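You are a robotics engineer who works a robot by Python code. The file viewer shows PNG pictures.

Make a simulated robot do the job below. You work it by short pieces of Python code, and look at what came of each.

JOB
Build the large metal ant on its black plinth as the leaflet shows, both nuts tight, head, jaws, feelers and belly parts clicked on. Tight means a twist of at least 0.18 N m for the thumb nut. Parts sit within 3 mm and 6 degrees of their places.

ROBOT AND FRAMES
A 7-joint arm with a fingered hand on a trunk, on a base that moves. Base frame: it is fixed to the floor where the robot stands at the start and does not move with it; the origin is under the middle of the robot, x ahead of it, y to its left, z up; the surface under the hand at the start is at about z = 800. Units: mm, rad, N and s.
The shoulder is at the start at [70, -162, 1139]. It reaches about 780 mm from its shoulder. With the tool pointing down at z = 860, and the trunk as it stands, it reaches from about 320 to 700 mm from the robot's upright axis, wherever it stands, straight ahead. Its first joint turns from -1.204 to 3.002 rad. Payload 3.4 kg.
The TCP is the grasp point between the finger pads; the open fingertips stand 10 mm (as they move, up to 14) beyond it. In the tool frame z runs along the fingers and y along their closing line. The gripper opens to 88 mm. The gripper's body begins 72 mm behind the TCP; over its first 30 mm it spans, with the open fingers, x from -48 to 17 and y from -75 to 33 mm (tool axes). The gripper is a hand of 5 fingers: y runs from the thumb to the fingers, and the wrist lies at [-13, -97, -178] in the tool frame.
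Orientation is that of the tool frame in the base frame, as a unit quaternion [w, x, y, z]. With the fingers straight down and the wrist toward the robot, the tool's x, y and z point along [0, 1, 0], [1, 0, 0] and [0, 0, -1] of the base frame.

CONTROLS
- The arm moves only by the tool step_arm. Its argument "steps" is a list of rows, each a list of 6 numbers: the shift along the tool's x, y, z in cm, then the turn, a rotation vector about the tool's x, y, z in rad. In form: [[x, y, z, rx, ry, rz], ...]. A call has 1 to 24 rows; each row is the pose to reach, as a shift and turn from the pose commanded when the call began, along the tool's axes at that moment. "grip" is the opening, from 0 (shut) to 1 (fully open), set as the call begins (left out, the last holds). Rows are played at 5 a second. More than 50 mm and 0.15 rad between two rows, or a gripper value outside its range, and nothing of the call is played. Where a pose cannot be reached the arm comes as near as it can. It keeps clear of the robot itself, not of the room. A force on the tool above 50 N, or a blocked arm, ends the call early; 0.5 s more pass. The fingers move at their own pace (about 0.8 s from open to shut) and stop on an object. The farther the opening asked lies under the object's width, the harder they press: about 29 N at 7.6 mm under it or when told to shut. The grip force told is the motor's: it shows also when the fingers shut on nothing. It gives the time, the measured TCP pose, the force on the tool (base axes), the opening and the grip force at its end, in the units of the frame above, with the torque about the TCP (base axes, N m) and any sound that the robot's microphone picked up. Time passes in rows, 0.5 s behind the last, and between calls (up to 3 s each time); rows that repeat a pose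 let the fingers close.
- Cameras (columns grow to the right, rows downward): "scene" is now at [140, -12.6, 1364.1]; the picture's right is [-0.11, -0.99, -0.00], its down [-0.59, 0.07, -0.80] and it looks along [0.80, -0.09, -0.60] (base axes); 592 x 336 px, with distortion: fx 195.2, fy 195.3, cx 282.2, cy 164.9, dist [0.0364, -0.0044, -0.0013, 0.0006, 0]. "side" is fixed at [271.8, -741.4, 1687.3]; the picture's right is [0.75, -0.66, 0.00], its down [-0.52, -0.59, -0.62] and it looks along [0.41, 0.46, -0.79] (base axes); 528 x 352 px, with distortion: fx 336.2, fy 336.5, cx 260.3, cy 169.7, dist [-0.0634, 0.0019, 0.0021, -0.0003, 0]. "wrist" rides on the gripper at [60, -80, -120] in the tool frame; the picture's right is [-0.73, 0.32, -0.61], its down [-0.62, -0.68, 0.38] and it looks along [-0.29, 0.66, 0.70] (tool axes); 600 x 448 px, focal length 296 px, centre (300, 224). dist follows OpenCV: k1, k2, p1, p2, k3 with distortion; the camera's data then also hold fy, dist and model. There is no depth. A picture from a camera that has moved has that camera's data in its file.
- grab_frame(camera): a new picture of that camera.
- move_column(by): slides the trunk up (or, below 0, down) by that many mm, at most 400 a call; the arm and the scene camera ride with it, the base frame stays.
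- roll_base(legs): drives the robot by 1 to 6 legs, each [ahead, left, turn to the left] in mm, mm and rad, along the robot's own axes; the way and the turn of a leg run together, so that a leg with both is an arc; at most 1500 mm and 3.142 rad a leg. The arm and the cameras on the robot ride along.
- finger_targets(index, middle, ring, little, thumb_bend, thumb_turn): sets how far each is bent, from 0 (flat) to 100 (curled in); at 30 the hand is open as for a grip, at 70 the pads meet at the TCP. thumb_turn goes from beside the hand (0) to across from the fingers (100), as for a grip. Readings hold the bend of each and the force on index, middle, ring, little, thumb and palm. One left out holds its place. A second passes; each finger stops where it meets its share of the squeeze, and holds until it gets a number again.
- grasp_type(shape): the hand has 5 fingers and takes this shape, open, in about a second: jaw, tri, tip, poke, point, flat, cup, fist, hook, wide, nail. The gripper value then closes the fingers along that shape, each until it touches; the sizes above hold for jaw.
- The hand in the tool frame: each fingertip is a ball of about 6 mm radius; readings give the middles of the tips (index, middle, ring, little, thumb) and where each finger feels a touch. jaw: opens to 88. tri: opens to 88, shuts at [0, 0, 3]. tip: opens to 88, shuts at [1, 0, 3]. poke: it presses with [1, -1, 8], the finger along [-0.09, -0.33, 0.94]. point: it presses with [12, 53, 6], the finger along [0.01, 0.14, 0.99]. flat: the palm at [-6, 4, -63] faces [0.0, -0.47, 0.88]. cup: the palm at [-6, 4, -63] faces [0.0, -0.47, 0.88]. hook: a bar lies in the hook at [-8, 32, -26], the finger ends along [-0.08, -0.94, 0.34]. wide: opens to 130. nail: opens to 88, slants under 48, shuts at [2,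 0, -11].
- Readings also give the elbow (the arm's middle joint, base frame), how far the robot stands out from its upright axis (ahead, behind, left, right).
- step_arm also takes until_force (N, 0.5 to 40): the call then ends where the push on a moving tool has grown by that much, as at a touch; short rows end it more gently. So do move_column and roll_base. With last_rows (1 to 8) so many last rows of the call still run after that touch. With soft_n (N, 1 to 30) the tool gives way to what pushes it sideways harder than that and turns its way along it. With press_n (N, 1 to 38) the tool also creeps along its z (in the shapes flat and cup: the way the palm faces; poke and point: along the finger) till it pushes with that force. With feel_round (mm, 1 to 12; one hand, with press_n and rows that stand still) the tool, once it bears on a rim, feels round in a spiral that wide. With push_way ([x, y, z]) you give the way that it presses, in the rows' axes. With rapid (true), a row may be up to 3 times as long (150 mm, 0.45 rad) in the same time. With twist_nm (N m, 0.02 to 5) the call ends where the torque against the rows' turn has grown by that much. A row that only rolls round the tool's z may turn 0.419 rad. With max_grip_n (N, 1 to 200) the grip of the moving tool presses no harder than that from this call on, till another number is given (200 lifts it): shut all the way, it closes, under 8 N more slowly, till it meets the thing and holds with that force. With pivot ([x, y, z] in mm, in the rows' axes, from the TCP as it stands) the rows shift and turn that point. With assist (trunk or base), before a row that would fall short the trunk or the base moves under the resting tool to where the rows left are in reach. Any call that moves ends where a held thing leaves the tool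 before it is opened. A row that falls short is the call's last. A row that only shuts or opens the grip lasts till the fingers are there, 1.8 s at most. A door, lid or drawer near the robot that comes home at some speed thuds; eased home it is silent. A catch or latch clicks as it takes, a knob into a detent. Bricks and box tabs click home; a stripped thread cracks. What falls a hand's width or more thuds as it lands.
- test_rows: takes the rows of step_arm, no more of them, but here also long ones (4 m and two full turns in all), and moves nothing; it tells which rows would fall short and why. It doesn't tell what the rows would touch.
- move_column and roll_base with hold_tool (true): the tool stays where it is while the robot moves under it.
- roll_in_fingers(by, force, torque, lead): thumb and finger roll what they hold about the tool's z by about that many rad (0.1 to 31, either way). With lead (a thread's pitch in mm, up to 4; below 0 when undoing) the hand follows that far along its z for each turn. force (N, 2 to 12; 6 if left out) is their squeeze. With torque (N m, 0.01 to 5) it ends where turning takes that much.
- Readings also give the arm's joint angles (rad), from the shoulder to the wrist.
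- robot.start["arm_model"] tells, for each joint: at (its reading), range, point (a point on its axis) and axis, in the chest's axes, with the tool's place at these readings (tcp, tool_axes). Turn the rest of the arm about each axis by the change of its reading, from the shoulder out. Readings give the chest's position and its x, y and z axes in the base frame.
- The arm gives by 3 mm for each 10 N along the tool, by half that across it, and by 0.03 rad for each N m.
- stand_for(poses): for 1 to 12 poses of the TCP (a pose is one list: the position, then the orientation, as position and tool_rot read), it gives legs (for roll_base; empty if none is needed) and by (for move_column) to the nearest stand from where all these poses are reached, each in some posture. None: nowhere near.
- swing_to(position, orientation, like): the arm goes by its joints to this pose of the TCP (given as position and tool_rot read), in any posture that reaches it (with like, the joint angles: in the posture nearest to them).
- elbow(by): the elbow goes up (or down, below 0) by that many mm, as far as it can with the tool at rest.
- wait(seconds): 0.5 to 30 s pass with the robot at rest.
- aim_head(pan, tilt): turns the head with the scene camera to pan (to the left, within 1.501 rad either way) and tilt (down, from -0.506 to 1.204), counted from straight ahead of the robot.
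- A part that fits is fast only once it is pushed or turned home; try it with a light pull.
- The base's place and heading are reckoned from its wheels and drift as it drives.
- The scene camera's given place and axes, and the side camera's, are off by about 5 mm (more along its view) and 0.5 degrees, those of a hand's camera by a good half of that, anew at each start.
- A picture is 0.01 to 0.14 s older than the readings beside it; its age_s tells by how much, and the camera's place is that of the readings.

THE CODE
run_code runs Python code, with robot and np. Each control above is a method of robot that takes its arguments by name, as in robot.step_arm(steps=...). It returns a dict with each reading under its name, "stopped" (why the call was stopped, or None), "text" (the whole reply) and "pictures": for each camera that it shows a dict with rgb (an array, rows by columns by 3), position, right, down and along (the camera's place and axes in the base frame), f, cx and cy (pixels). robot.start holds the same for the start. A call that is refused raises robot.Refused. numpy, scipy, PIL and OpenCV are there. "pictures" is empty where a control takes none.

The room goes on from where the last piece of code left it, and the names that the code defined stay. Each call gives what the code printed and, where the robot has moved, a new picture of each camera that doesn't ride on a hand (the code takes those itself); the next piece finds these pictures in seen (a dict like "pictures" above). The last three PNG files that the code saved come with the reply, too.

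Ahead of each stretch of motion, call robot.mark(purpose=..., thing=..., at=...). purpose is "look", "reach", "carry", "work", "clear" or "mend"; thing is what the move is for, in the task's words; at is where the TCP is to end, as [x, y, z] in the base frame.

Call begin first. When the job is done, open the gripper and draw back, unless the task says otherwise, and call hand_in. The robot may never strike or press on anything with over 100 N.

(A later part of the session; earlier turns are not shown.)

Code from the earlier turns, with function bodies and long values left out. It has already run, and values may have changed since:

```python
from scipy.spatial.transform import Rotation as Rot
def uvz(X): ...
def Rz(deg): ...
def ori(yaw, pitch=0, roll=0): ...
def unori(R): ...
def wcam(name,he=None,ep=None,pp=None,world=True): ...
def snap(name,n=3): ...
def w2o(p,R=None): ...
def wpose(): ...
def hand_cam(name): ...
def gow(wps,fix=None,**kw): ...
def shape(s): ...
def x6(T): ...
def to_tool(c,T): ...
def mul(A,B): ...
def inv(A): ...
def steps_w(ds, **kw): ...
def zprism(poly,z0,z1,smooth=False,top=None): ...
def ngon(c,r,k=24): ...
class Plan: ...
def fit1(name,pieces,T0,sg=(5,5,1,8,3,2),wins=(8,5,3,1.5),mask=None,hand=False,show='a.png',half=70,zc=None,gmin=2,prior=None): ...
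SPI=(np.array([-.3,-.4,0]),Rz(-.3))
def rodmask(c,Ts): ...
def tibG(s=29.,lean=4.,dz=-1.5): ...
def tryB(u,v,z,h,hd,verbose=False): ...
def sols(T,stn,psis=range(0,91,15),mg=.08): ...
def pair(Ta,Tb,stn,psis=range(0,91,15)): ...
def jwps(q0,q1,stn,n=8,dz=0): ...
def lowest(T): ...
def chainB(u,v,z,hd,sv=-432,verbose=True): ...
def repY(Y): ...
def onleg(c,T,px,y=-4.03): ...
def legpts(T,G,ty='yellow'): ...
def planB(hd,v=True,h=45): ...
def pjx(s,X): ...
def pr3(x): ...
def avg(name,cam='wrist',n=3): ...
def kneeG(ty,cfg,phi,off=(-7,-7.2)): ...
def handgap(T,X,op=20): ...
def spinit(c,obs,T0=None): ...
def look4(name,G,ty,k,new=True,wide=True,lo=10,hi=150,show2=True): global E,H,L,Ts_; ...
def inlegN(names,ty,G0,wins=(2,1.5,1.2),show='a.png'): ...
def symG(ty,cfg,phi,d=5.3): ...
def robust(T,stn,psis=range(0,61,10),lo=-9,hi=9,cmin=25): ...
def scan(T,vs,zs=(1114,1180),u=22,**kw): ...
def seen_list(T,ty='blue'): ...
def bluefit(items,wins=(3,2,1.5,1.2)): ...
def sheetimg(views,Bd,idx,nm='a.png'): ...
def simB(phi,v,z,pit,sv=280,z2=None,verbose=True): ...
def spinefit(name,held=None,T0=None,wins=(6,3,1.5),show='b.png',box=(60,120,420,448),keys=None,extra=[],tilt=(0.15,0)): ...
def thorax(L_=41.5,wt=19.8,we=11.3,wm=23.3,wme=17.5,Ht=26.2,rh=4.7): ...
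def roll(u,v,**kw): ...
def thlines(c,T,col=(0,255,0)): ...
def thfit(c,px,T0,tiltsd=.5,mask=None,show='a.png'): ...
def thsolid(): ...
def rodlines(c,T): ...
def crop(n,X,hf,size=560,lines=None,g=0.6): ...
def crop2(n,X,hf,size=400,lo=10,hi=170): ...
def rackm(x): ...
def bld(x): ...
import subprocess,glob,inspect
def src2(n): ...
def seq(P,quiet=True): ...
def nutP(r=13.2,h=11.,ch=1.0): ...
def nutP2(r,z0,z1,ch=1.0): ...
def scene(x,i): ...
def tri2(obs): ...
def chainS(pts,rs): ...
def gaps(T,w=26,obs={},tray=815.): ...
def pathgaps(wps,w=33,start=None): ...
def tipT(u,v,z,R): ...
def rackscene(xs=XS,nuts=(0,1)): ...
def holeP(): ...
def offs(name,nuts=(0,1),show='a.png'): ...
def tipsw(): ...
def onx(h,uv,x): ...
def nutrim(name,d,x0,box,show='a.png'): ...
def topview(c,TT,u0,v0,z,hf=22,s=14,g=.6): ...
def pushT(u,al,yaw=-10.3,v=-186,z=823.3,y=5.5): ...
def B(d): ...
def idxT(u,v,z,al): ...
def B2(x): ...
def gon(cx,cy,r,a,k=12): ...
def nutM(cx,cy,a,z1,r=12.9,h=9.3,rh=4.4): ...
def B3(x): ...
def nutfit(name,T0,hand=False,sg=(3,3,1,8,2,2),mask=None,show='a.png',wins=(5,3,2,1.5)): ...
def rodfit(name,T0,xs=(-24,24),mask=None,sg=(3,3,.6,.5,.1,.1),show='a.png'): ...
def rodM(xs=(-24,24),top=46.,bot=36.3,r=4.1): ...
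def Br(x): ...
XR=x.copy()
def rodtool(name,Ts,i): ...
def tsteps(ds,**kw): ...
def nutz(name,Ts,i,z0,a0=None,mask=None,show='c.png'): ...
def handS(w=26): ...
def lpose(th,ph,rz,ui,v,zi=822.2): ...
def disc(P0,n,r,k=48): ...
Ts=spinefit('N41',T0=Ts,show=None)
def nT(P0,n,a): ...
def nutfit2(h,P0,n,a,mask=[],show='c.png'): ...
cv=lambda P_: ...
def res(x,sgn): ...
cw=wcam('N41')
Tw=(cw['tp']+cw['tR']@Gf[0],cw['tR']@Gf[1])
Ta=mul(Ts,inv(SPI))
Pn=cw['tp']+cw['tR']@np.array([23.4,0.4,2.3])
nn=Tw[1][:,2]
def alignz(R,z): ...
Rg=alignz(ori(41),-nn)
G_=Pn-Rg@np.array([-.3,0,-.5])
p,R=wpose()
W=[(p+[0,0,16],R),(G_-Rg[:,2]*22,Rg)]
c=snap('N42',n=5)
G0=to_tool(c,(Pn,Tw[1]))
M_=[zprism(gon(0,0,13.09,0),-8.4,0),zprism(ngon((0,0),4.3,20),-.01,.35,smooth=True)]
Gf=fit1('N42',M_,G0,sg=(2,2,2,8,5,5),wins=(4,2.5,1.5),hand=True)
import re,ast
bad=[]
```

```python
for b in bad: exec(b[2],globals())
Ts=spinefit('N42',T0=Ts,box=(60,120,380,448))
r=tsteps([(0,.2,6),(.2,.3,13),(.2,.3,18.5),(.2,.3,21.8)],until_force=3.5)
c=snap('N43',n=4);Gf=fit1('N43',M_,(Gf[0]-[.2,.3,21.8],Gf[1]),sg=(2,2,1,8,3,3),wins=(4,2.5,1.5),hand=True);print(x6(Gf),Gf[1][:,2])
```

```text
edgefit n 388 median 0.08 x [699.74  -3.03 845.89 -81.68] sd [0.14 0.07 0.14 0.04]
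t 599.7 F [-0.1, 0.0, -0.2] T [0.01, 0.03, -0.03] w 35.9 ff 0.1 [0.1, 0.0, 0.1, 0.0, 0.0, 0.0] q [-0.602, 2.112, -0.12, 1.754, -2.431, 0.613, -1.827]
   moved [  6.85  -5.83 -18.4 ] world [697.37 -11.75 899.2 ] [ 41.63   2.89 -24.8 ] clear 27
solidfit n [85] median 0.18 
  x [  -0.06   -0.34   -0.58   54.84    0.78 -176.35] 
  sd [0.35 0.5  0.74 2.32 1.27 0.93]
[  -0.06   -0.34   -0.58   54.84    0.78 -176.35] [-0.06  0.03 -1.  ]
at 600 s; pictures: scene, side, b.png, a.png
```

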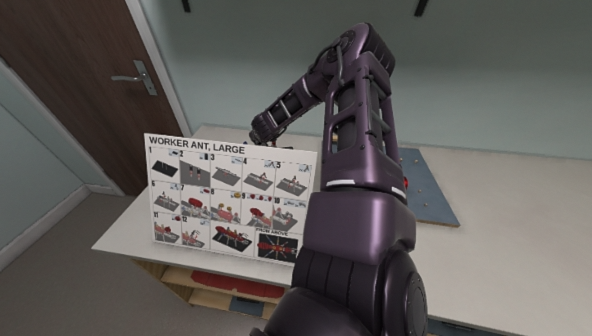

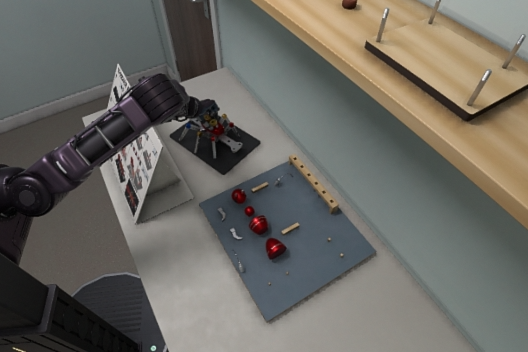

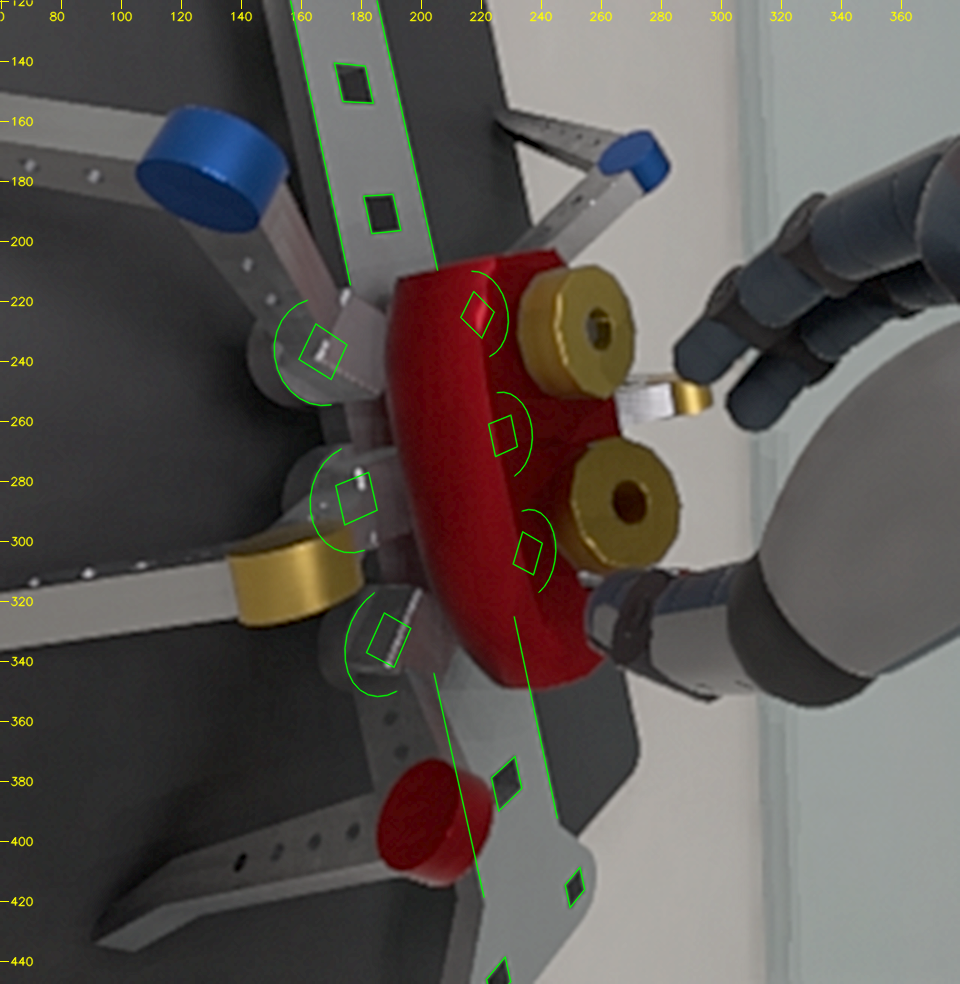

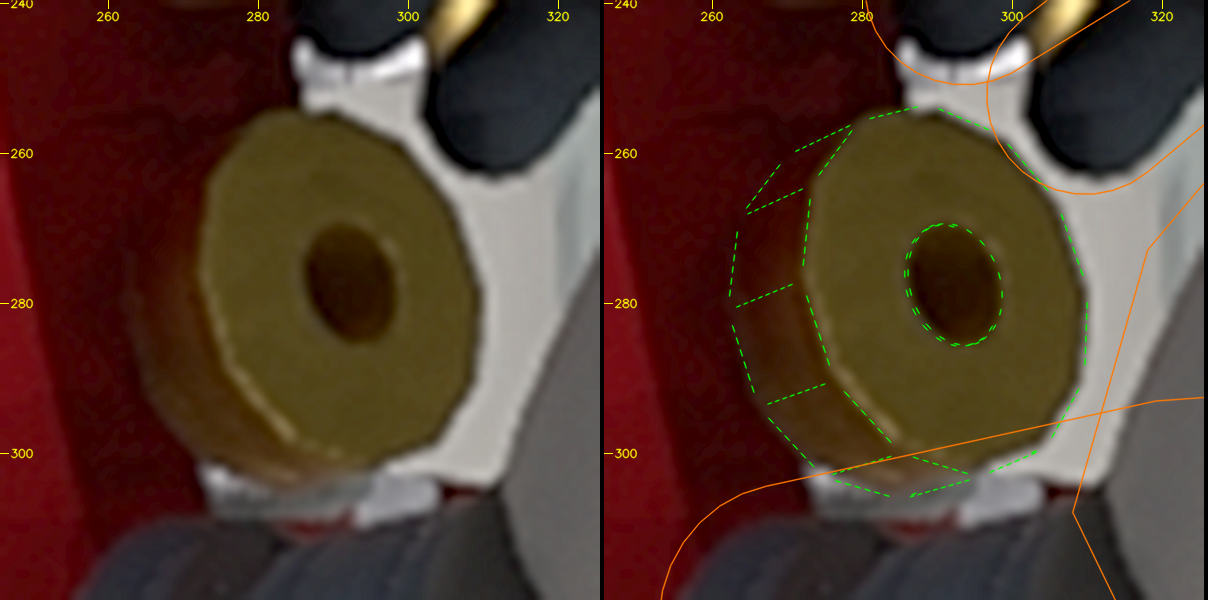

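```python
r=tsteps([(0,0,0)]*6,grip=0.1,max_grip_n=8);print(r['fingertips'])
c=snap('N44',n=4);Gf=fit1('N44',M_,Gf,sg=(2,2,1,15,3,3),wins=(4,2.5,1.5),hand=True,mask=[np.array([[262,293],[330,289],[330,340],[262,340]],np.float32),np.array([[272,256],[280,235],[330,235],[330,285],[306,275],[296,264]],np.float32)]);print(x6(Gf),Gf[1][:,2])
```

```text
t 601.6 F [0.8, -0.2, -0.5] T [0.0, 0.02, -0.01] w 17.8 ff 8.0 [5.4, 2.6, 0.0, 0.0, 7.3, 0.0] q [-0.602, 2.112, -0.12, 1.754, -2.431, 0.613, -1.827]
   > mean force: [0.12, -0.17, 0.04]
   > touch: [[8.1, 12.0, 3.1], [-4.5, 9.8, 2.4], -, -, [0.8, -13.3, 2.0]]
   moved [ 0.3  -0.09  0.1 ] world [697.67 -11.84 899.3 ] [ 41.63   2.89 -24.8 ] clear 27
[[8.2, 14.4, 3.1], [-7.5, 13.5, 3.8], [-21.1, -4.2, -53.8], [-29.9, -5.6, -57.8], [-0.1, -17.2, 1.8]]
solidfit n [63] median 0.15 
  x [   0.53   -1.03   -0.76   55.72   -0.1  -177.37] 
  sd [0.37 0.55 0.8  5.33 1.87 1.15]
[   0.53   -1.03   -0.76   55.72   -0.1  -177.37] [-0.04  0.03 -1.  ]
at 602 s; pictures: scene, side, a.png
```

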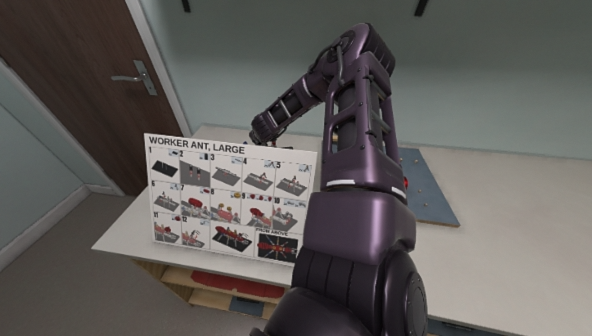

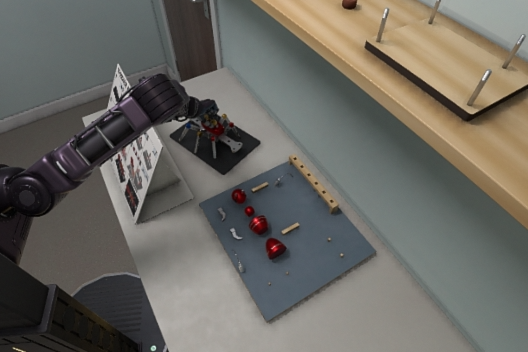

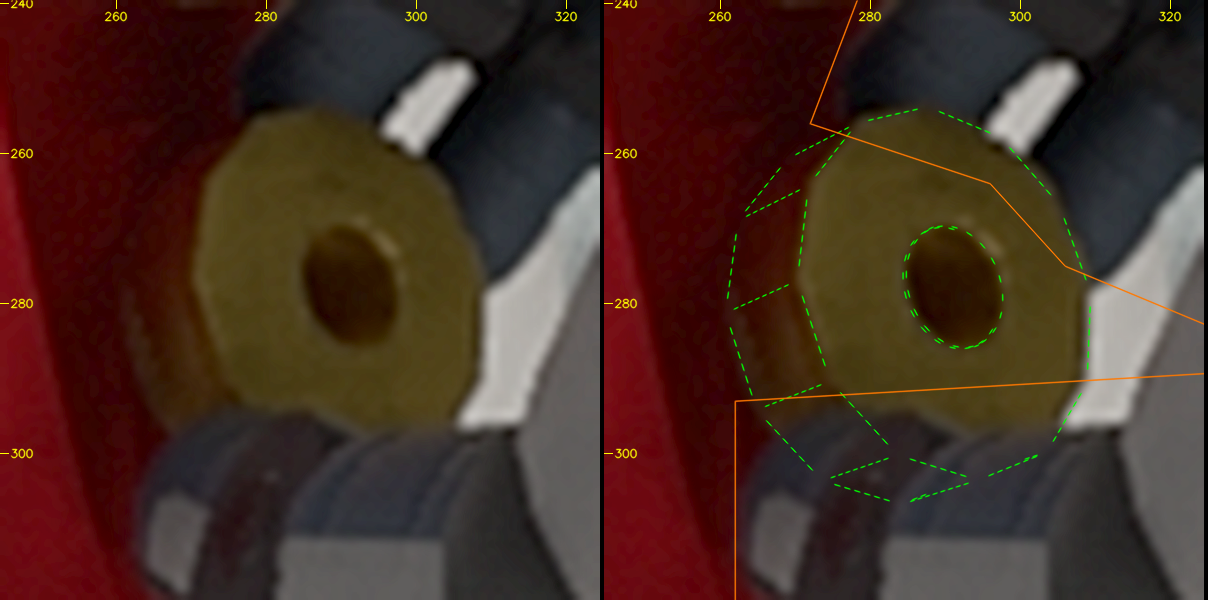

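```python
MT=[np.array([[262,293],[330,289],[330,340],[262,340]],np.float32),np.array([[272,256],[280,235],[330,235],[330,285],[306,275],[296,264]],np.float32)]
Ta=mul(Ts,inv(SPI));XF=Ta[0]+Ta[1]@(24+XR[2],XR[3],XR[4]);p,R=wpose()
def levelR(yw,G):
    R=ori(yw);n=R@G[1][:,2];a=np.cross(n,[0,0,1]);return Rot.from_rotvec(a).as_matrix()@R
Rn=levelR(40,Gf);print(unori(Rn));Pt=XF+[0,0,20.5]-Rn@Gf[0]
W=[(p+[0,0,12]-R[:,2]*4,R),(Pt,Rn)];Plan().go(W)
robot.mark(purpose='carry',thing='second thumb nut',at=[float(a) for a in w2o(XF+[0,0,9])])
gow(W,v=12,w=0.1,fix=0)
c=snap('N45',n=4);Gf=fit1('N45',M_,Gf,sg=(2,2,.6,15,3,3),wins=(4,2.5,1.5),hand=True,mask=MT,show='c.png');print(x6(Gf),Gf[1][:,2],c['tR']@Gf[1][:,2])
Ts=spinefit('N45',T0=Ts,show=None);print(rodtool('N45',Ts,0))
```

```text
[40.03  1.56 -2.12]
go       ok clr  28 mg 0.18 |q6| 0.04 [-0.69  2.39 -0.54  1.53 -1.85 -0.25 -1.86] psi 7 clr 78 [696. 105. 911.] [40.  2. -2.]
t 603.7 F [0.3, -0.8, 0.1] T [0.01, 0.02, 0.01] w 17.8 ff 7.9 [4.6, 2.6, 0.1, 0.0, 7.3, 0.1] q [-0.651, 2.367, -0.532, 1.553, -1.869, -0.204, -1.888]
   > touch: [[6.3, 10.8, 3.6], [-4.8, 10.3, 3.5], -, -, [1.3, -13.0, 2.0]]
   world [704.04 -26.28 910.5 ] [40.04  1.66 -2.13] err [ 0.37 -0.16 -0.88] psi 10 clear 77
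solidfit n [77] median 0.22 
  x [   0.7    -1.21   -0.8    60.17    0.62 -177.92] 
  sd [0.25 0.37 0.53 1.72 1.7  1.1 ]
[   0.7    -1.21   -0.8    60.17    0.62 -177.92] [-0.04  0.01 -1.  ] [-0.02 -0.01  1.  ]
edgefit n 438 median 0.18 x [700.17  -2.67 846.52 -81.88] sd [0.09 0.08 0.15 0.03]
[ 1.63 -1.28 18.2 ]
at 604 s; pictures: scene, side, c.png, a.png
```

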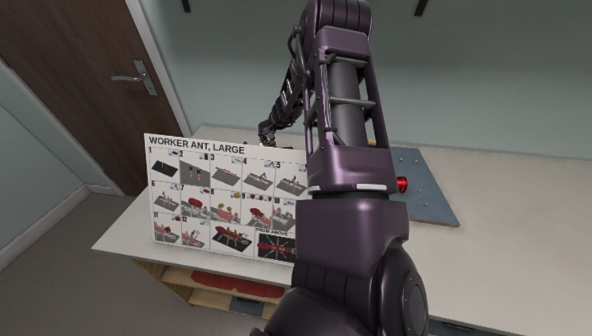

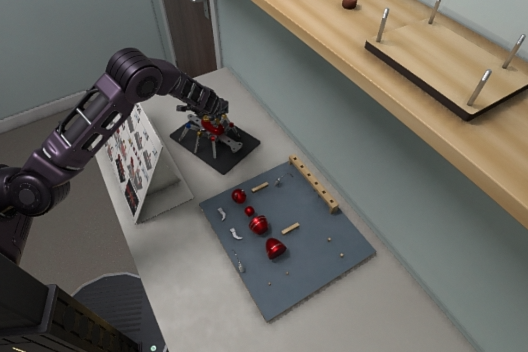

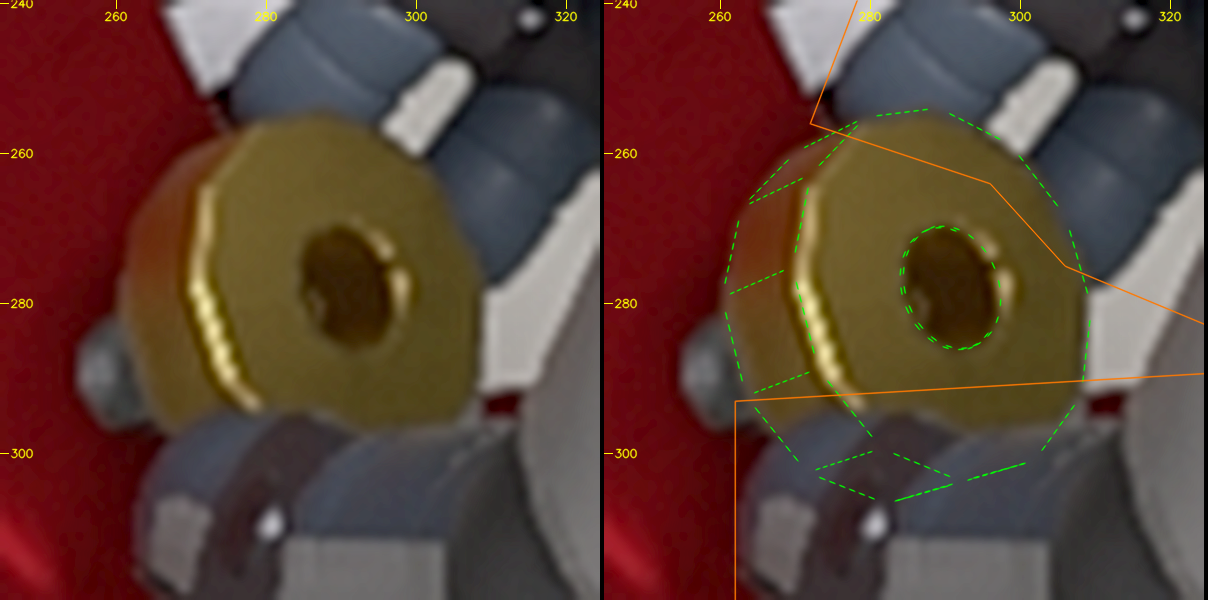

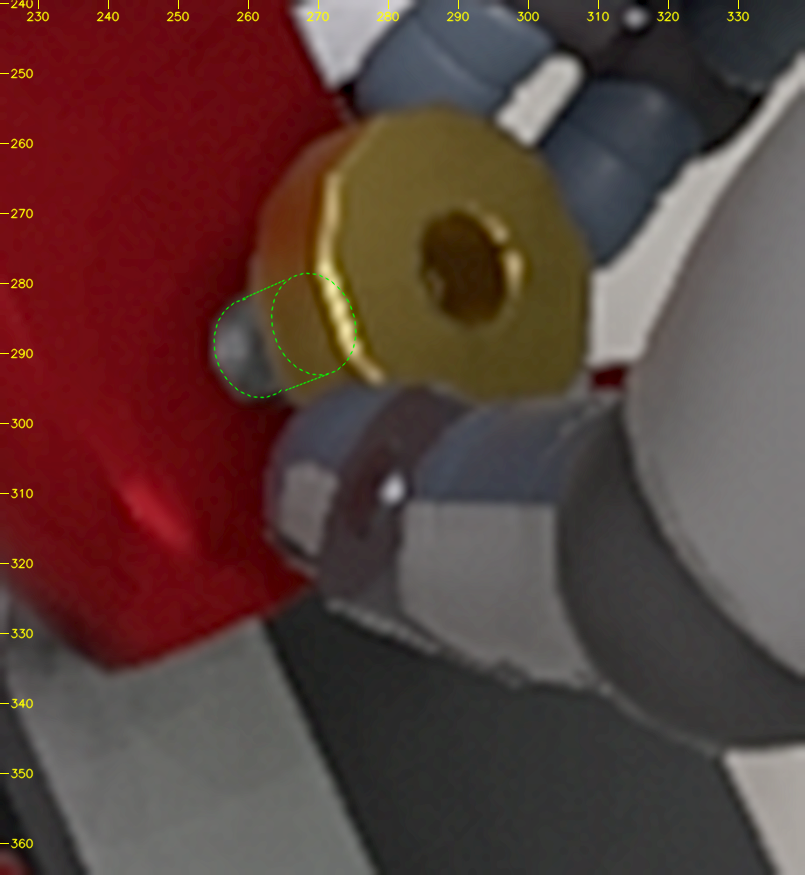

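```python
def nutrod(name,i=0):
    global Gf,Ts
    c=snap(name,n=4);Gf=fit1(name,M_,Gf,sg=(2,2,.6,15,3,3),wins=(4,2.5,1.5),hand=True,mask=MT,show='c.png');Ts=spinefit(name,T0=Ts,show=None);rt=rodtool(name,Ts,i)
    b=c['tp']+c['tR']@(Gf[0]-Gf[1][:,2]*11.5);X=c['tp']+c['tR']@rt;print('nut',x6(Gf),'normal',c['tR']@Gf[1][:,2],'rod - nut bottom',X-b,'nut top over shoulder',(c['tp']+c['tR']@Gf[0]-X)[2]);return X-b
p,R=wpose();s=R@np.array([.2,.25,0]);steps_w([s+[0,0,-2.5],s+[0,0,-5]]);e=nutrod('N46')
```

```text
t 604.6 F [0.7, -0.5, -0.6] T [-0.02, -0.04, 0.02] w 17.8 ff 8.1 [5.1, 2.6, 0.0, 0.0, 7.5, 0.0] q [-0.658, 2.347, -0.511, 1.55, -1.868, -0.187, -1.906]
   > touch: [[6.8, 11.1, 4.2], [-5.0, 9.9, 3.2], -, -, [1.0, -13.5, 2.1]]
   moved [-1.14  1.67 -5.1 ] world [702.89 -24.61 905.4 ] [40.04  1.66 -2.13] clear 74
solidfit n [73] median 0.26 
  x [   0.8    -1.36   -0.94   64.94    0.58 -178.24] 
  sd [0.26 0.38 0.54 2.14 1.65 1.07]
edgefit n 465 median 0.20 x [699.06  -2.24 846.82 -81.9 ] sd [0.1  0.08 0.16 0.03]
nut [   0.8    -1.36   -0.94   64.94    0.58 -178.24] normal [-0.02 -0.01  1.  ] rod - nut bottom [ 0.17 -0.88 -2.25] nut top over shoulder 13.745196026707845
at 605 s; pictures: scene, side, c.png, a.png
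```

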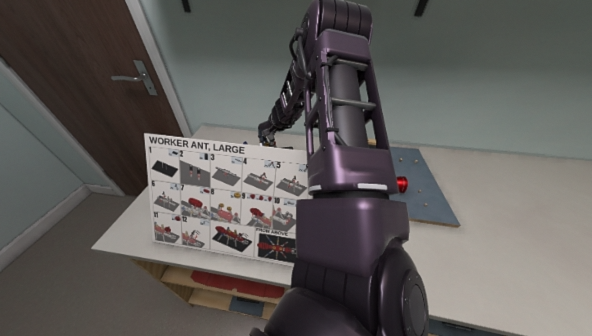

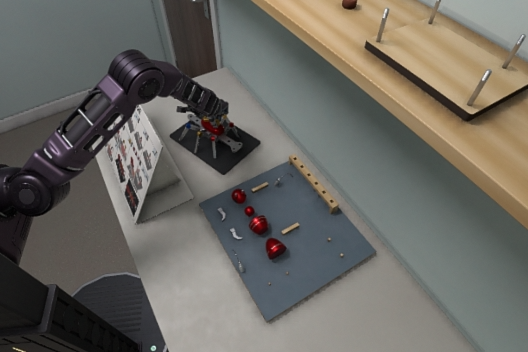

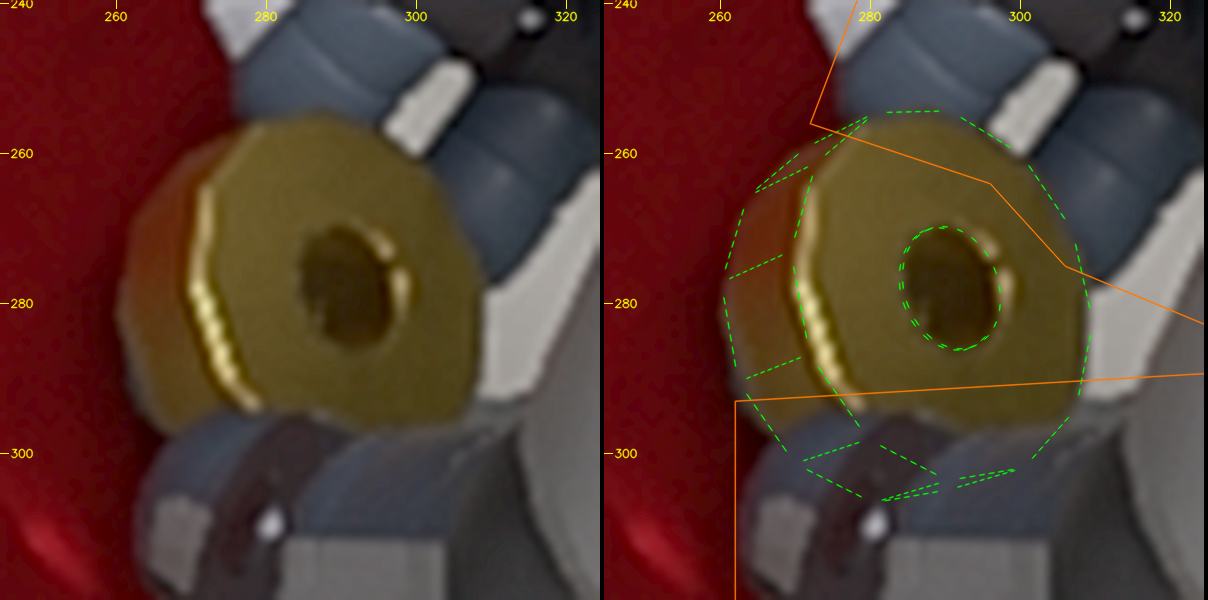

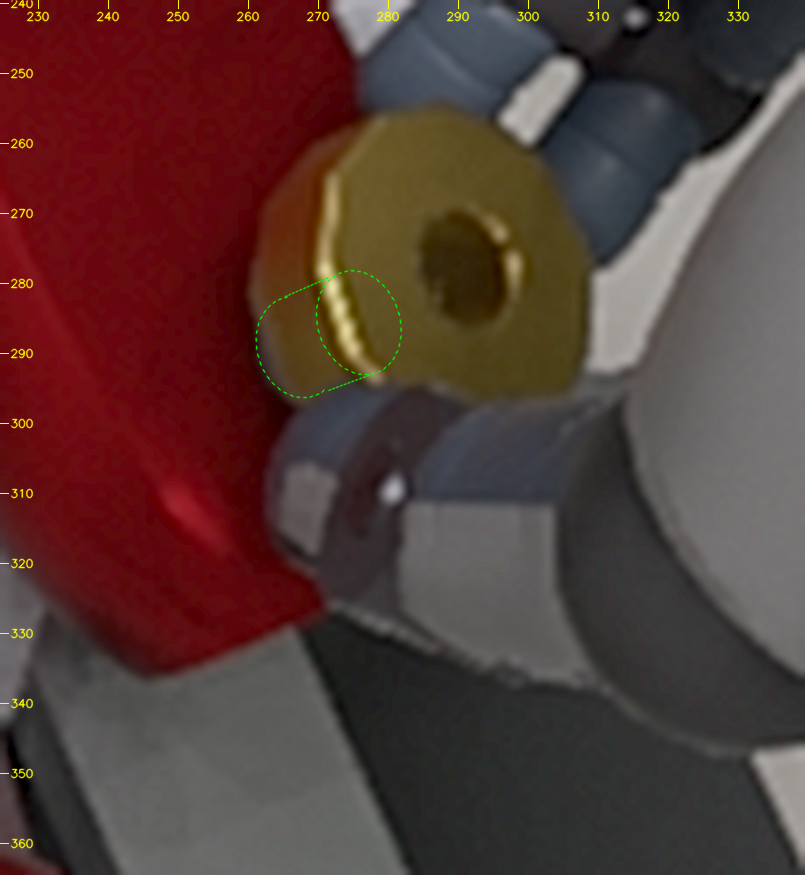

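```python
r=steps_w([(.1,-.7,-z) for z in (.3,1.5,2.7,3.9,5,6)],until_force=3.5);e=nutrod('N47')
```

```text
t 606.2 F [2.2, 0.4, -1.0] T [0.01, 0.03, 0.01] w 17.1 ff 7.5 [6.2, 3.8, 0.0, 0.1, 7.1, 0.0] q [-0.656, 2.328, -0.497, 1.55, -1.866, -0.171, -1.925]
   > touch: [[7.0, 11.1, 4.2], [-5.0, 10.8, 3.4], -, -, [0.5, -11.4, 1.6]]
   > stopped in row 6: the force on the tool changed by as much as was asked; the commanded pose now lies on the row's line, as far along as the tool got
   moved [ 0.74 -1.58 -4.9 ] world [703.63 -26.19 900.5 ] [40.14  1.45 -2.23] clear 72
solidfit n [73] median 0.24 
  x [   0.7    -0.57   -0.92   60.88   -0.17 -177.05] 
  sd [0.26 0.38 0.54 1.87 1.71 1.06]
edgefit n 436 median 0.16 x [699.4   -3.15 845.89 -81.66] sd [0.09 0.07 0.15 0.03]
nut [   0.7    -0.57   -0.92   60.88   -0.17 -177.05] normal [ 0. -0.  1.] rod - nut bottom [-0.49 -0.51  1.71] nut top over shoulder 9.784876796137837
at 606 s; pictures: scene, side, c.png, a.png
```

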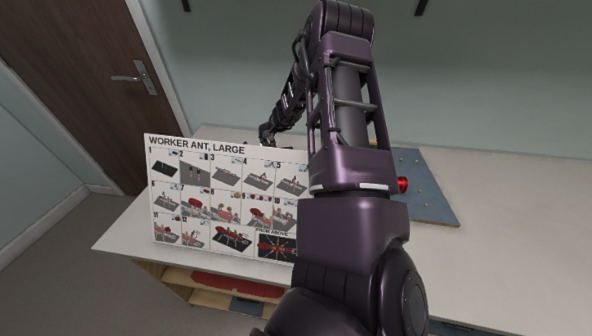

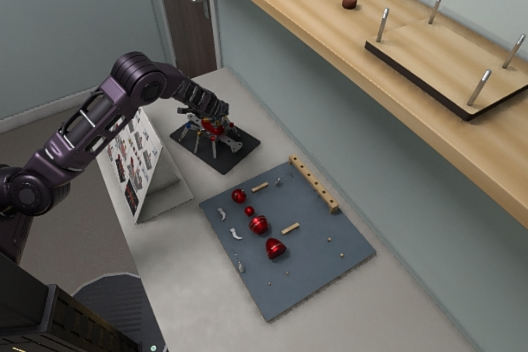

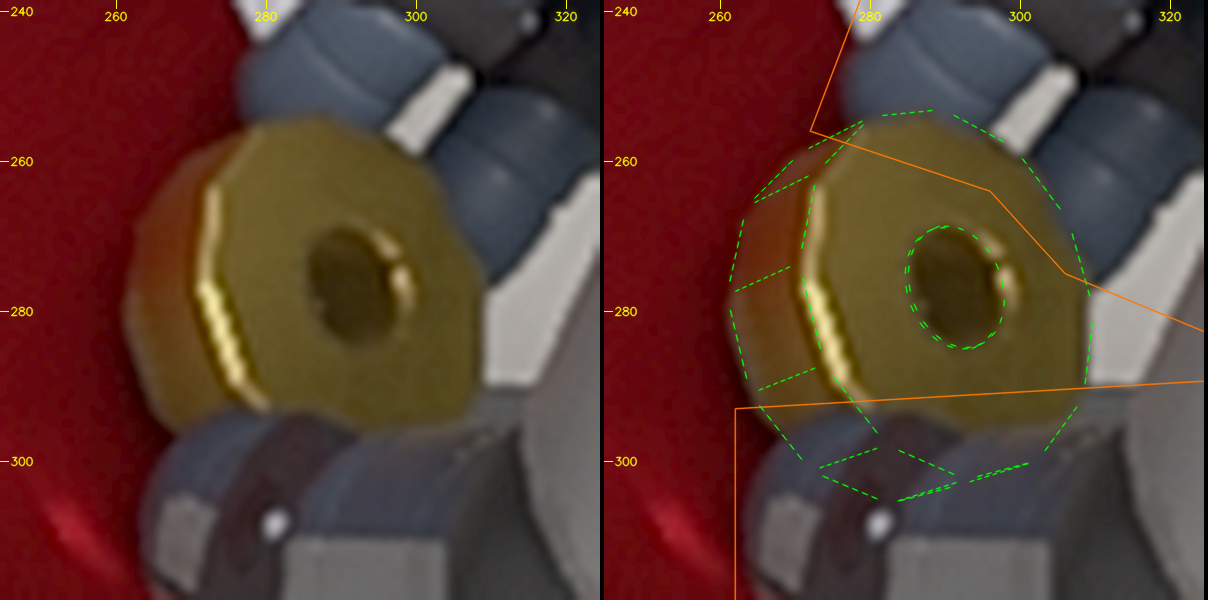

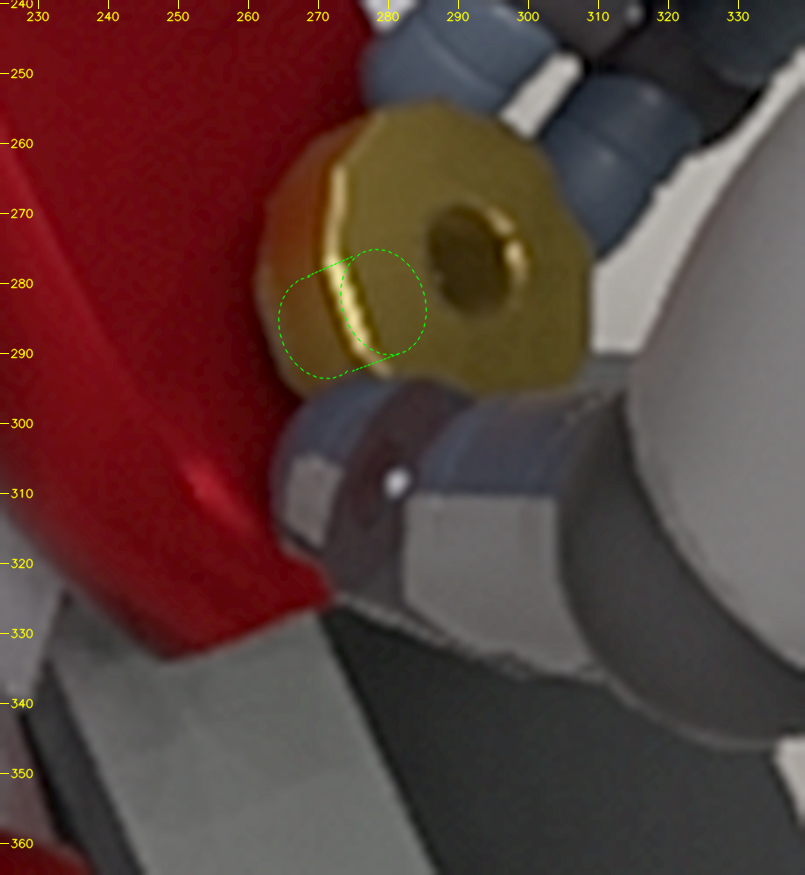

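```python
p,R=wpose();Cn=p+R@Gf[0];W=[]
for a in (15,30,45): Rr=Rz(-a);W.append((Cn+Rr@(p-Cn)+np.array([.5,.1,-.8-a/60]),Rr@R))
Plan().go(W)
robot.mark(purpose='work',thing='second thumb nut, screw it on',at=[float(a) for a in w2o(p-[0,0,5])])
r=gow(W,fix=0,w=0.12,twist_nm=0.12);e=nutrod('N48')
```

```text
go       ok clr  49 mg 0.24 |q6| 0.05 [-0.69  2.18 -0.08  1.6  -1.93  0.72 -1.38] psi 36 clr 49 [696. 104. 899.] [-5.  1. -2.]
t 608.5 F [0.8, 0.6, 0.4] T [0.01, 0.0, 0.01] w 18.1 ff 6.1 [5.9, 2.6, 0.1, 0.1, 7.7, 0.0] q [-0.649, 2.159, -0.082, 1.627, -1.96, 0.744, -1.37]
   > touch: [[6.6, 11.1, 3.7], [-4.9, 9.9, 3.5], -, -, [1.3, -12.6, 2.5]]
   world [702.51 -25.12 900.2 ] [-4.85  1.56 -1.86] err [-1.19  1.6   1.25] psi 38 clear 49
solidfit n [71] median 0.26 
  x [   1.44   -0.42   -1.07   61.41    0.67 -177.16] 
  sd [0.26 0.38 0.54 2.49 1.7  1.1 ]
edgefit n 265 median 0.12 x [698.51  -0.56 846.33 -81.92] sd [0.13 0.08 0.28 0.06]
nut [   1.44   -0.42   -1.07   61.41    0.67 -177.16] normal [-0.02 -0.02  1.  ] rod - nut bottom [-1.19 -0.48  2.31] nut top over shoulder 9.187130697479006
at 609 s; pictures: scene, side, c.png, a.png
```

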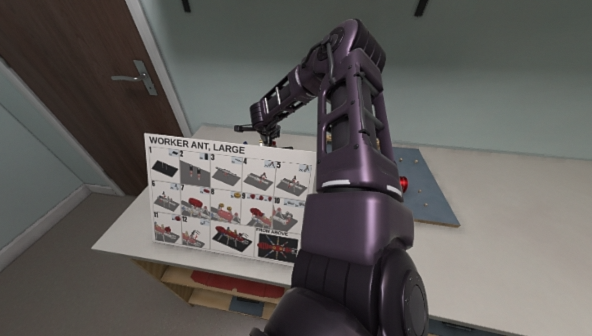

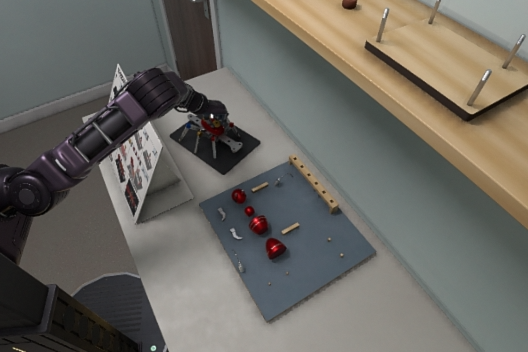

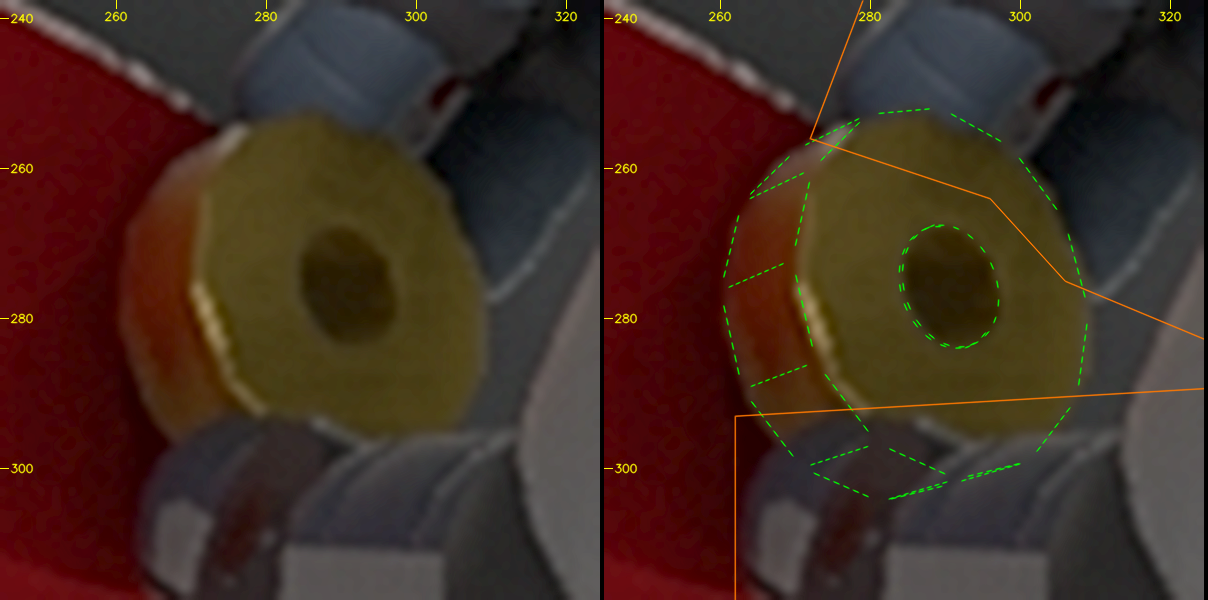

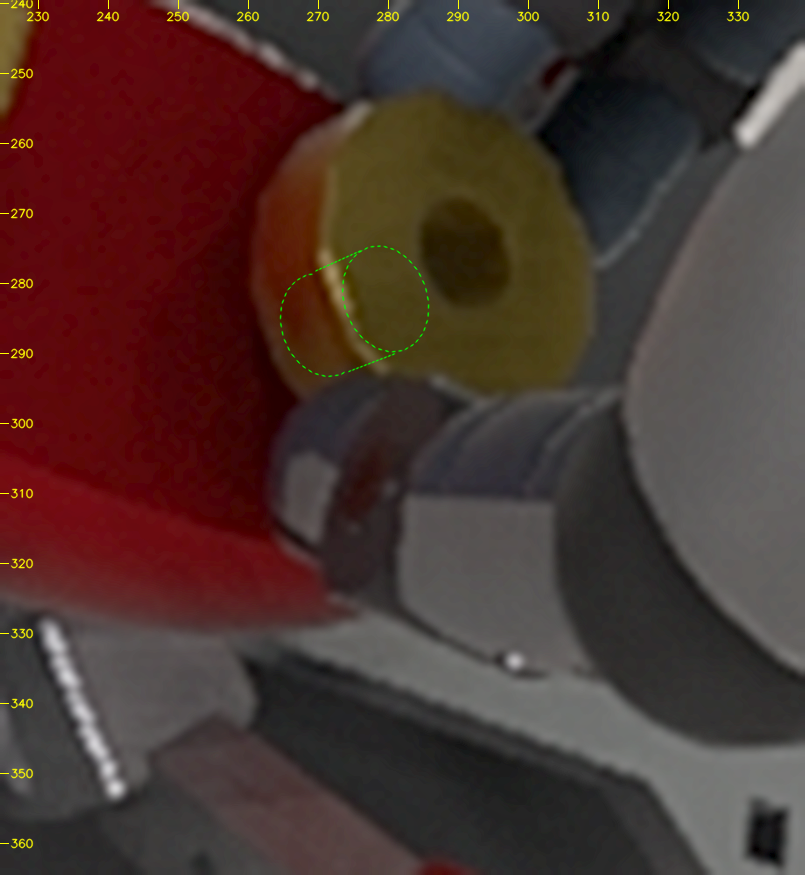

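```python
r=steps_w([(0,0,1.2),(0,0,2.0),(0,0,2.0),(0,0,2.0)]);e=nutrod('N49')
```

```text
t 609.6 F [2.0, -0.5, -1.9] T [0.0, 0.0, 0.0] w 16.8 ff 7.4 [6.2, 2.9, 0.1, 0.1, 6.6, 0.1] q [-0.644, 2.159, -0.084, 1.63, -1.958, 0.745, -1.372]
   > mean force: [1.84, 0.08, -1.07]
   > touch: [[7.2, 10.4, 4.4], [-4.1, 10.0, 3.6], -, -, [1.1, -11.8, 2.1]]
   moved [ 1.12 -0.77  0.2 ] world [703.63 -25.89 900.4 ] [-4.85  1.57 -2.02] clear 49
solidfit n [74] median 0.30 
  x [   1.85   -0.93   -1.19   68.3     0.54 -177.33] 
  sd [0.26 0.38 0.54 2.45 1.7  1.09]
edgefit n 242 median 0.09 x [699.73  -1.45 845.95 -81.83] sd [0.11 0.07 0.25 0.06]
nut [   1.85   -0.93   -1.19   68.3     0.54 -177.33] normal [-0.02 -0.01  1.  ] rod - nut bottom [-0.63 -1.    1.65] nut top over shoulder 9.84285037488769
at 610 s; pictures: scene, side, c.png, a.png
```

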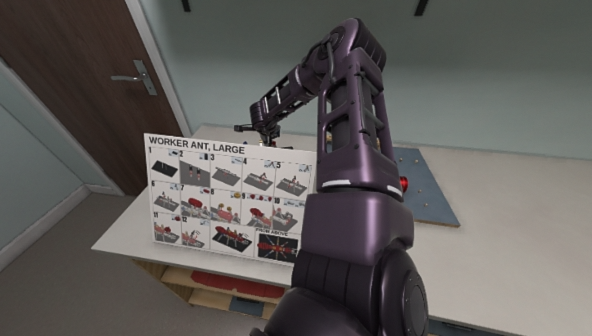

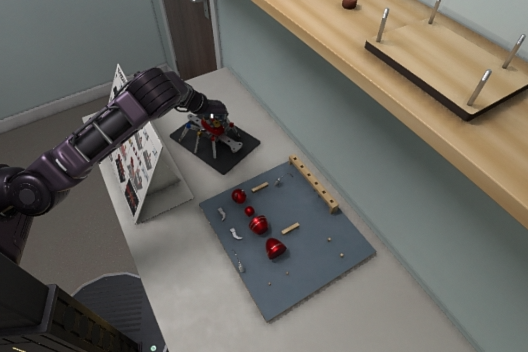

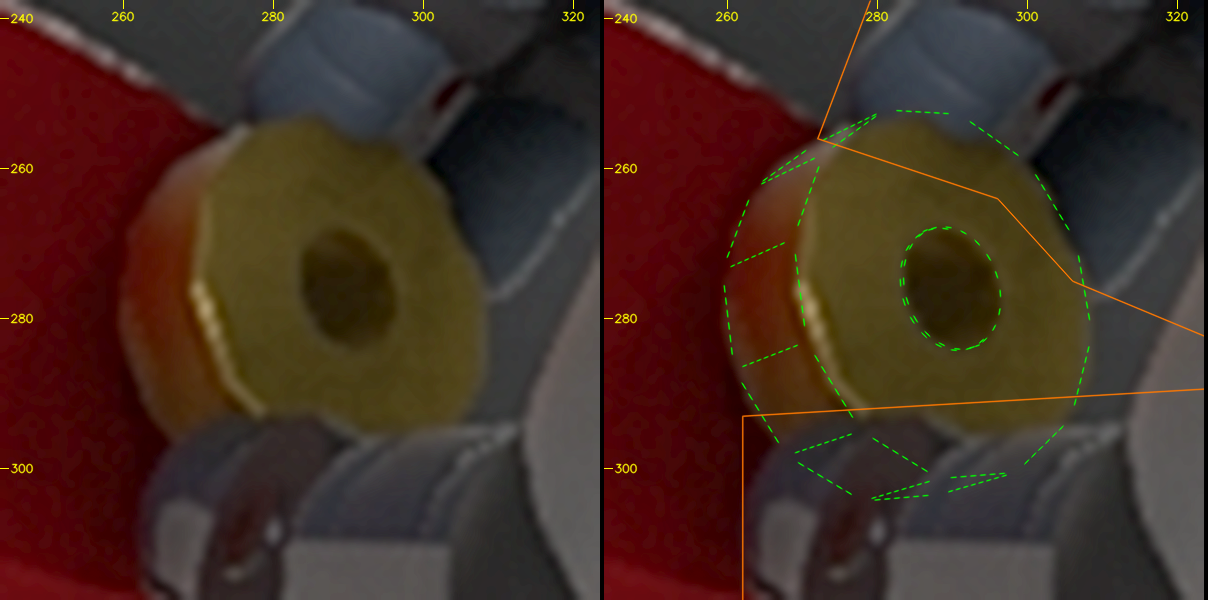

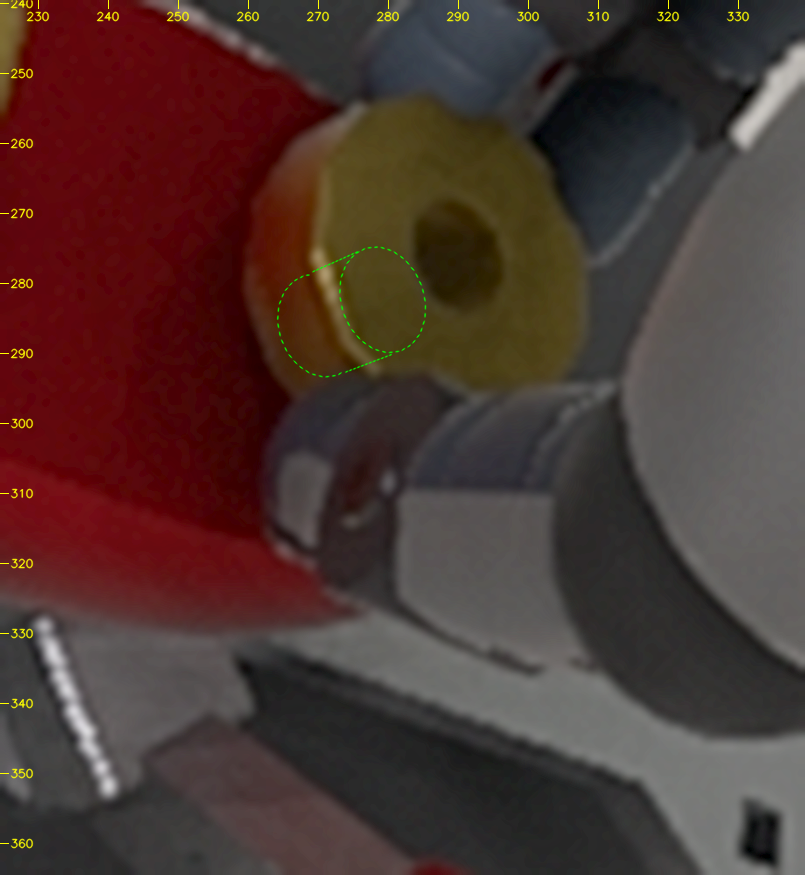

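```python
shape('tip')
c=wcam('N49');Cn=c['tp']+c['tR']@np.array([1.6,-.6,-1.0]);Rn=ori(22)
gow([(Cn+[0,0,-0.2]+Rn@np.array([-.1,0,0]),Rn)],fix=0,grip=0.37,max_grip_n=200)
c=snap('N50');Ts=spinefit('N50',T0=Ts,show=None);rt=rodtool('N50',Ts,0);print(rt);x=nutz('N50',Ts,0,55,mask=[])
Gf=fit1('N50',M_,(np.array([0,0,-.5]),Gf[1]),sg=(3,3,.6,15,2,2),wins=(4,2.5,1.5),hand=True,show=None);print(x6(Gf))
```

```text
tip 76.6 [[0.5, 47.4, 2.1], [-6.8, -2.7, -37.5], [-20.8, -5.8, -47.5], [-31.0, -6.0, -55.3], [0.3, -47.7, 2.1]]
t 612.3 F [-0.9, 0.2, -0.6] T [0.01, 0.02, -0.04] w 32.1 ff 0.0 [0.1, 0.0, 0.0, 0.0, 0.0, 0.0] q [-0.506, 2.084, -0.236, 1.585, -1.812, 0.377, -1.969]
   world [706.   -24.93 902.2 ] [21.65  0.03  0.16] err [ 2.81 -0.7   1.07] psi 39 clear 66
edgefit n 428 median 0.12 x [699.55  -2.15 846.45 -81.87] sd [0.07 0.06 0.13 0.02]
[ 0.82 -3.72 10.04]
  nutz [-0.33  0.13 -1.41 56.06]
  nutz [-0.19  0.06 12.72 55.87]
  nutz [-0.2   0.06 18.24 55.97]
solidfit n [96] median 0.41 
  x [   0.71   -2.6    -0.17   75.07   -1.32 -176.85] 
  sd [0.25 0.38 0.55 1.2  1.13 0.95]
[   0.71   -2.6    -0.17   75.07   -1.32 -176.85]
at 612 s; pictures: scene, side, a.png, c.png
```

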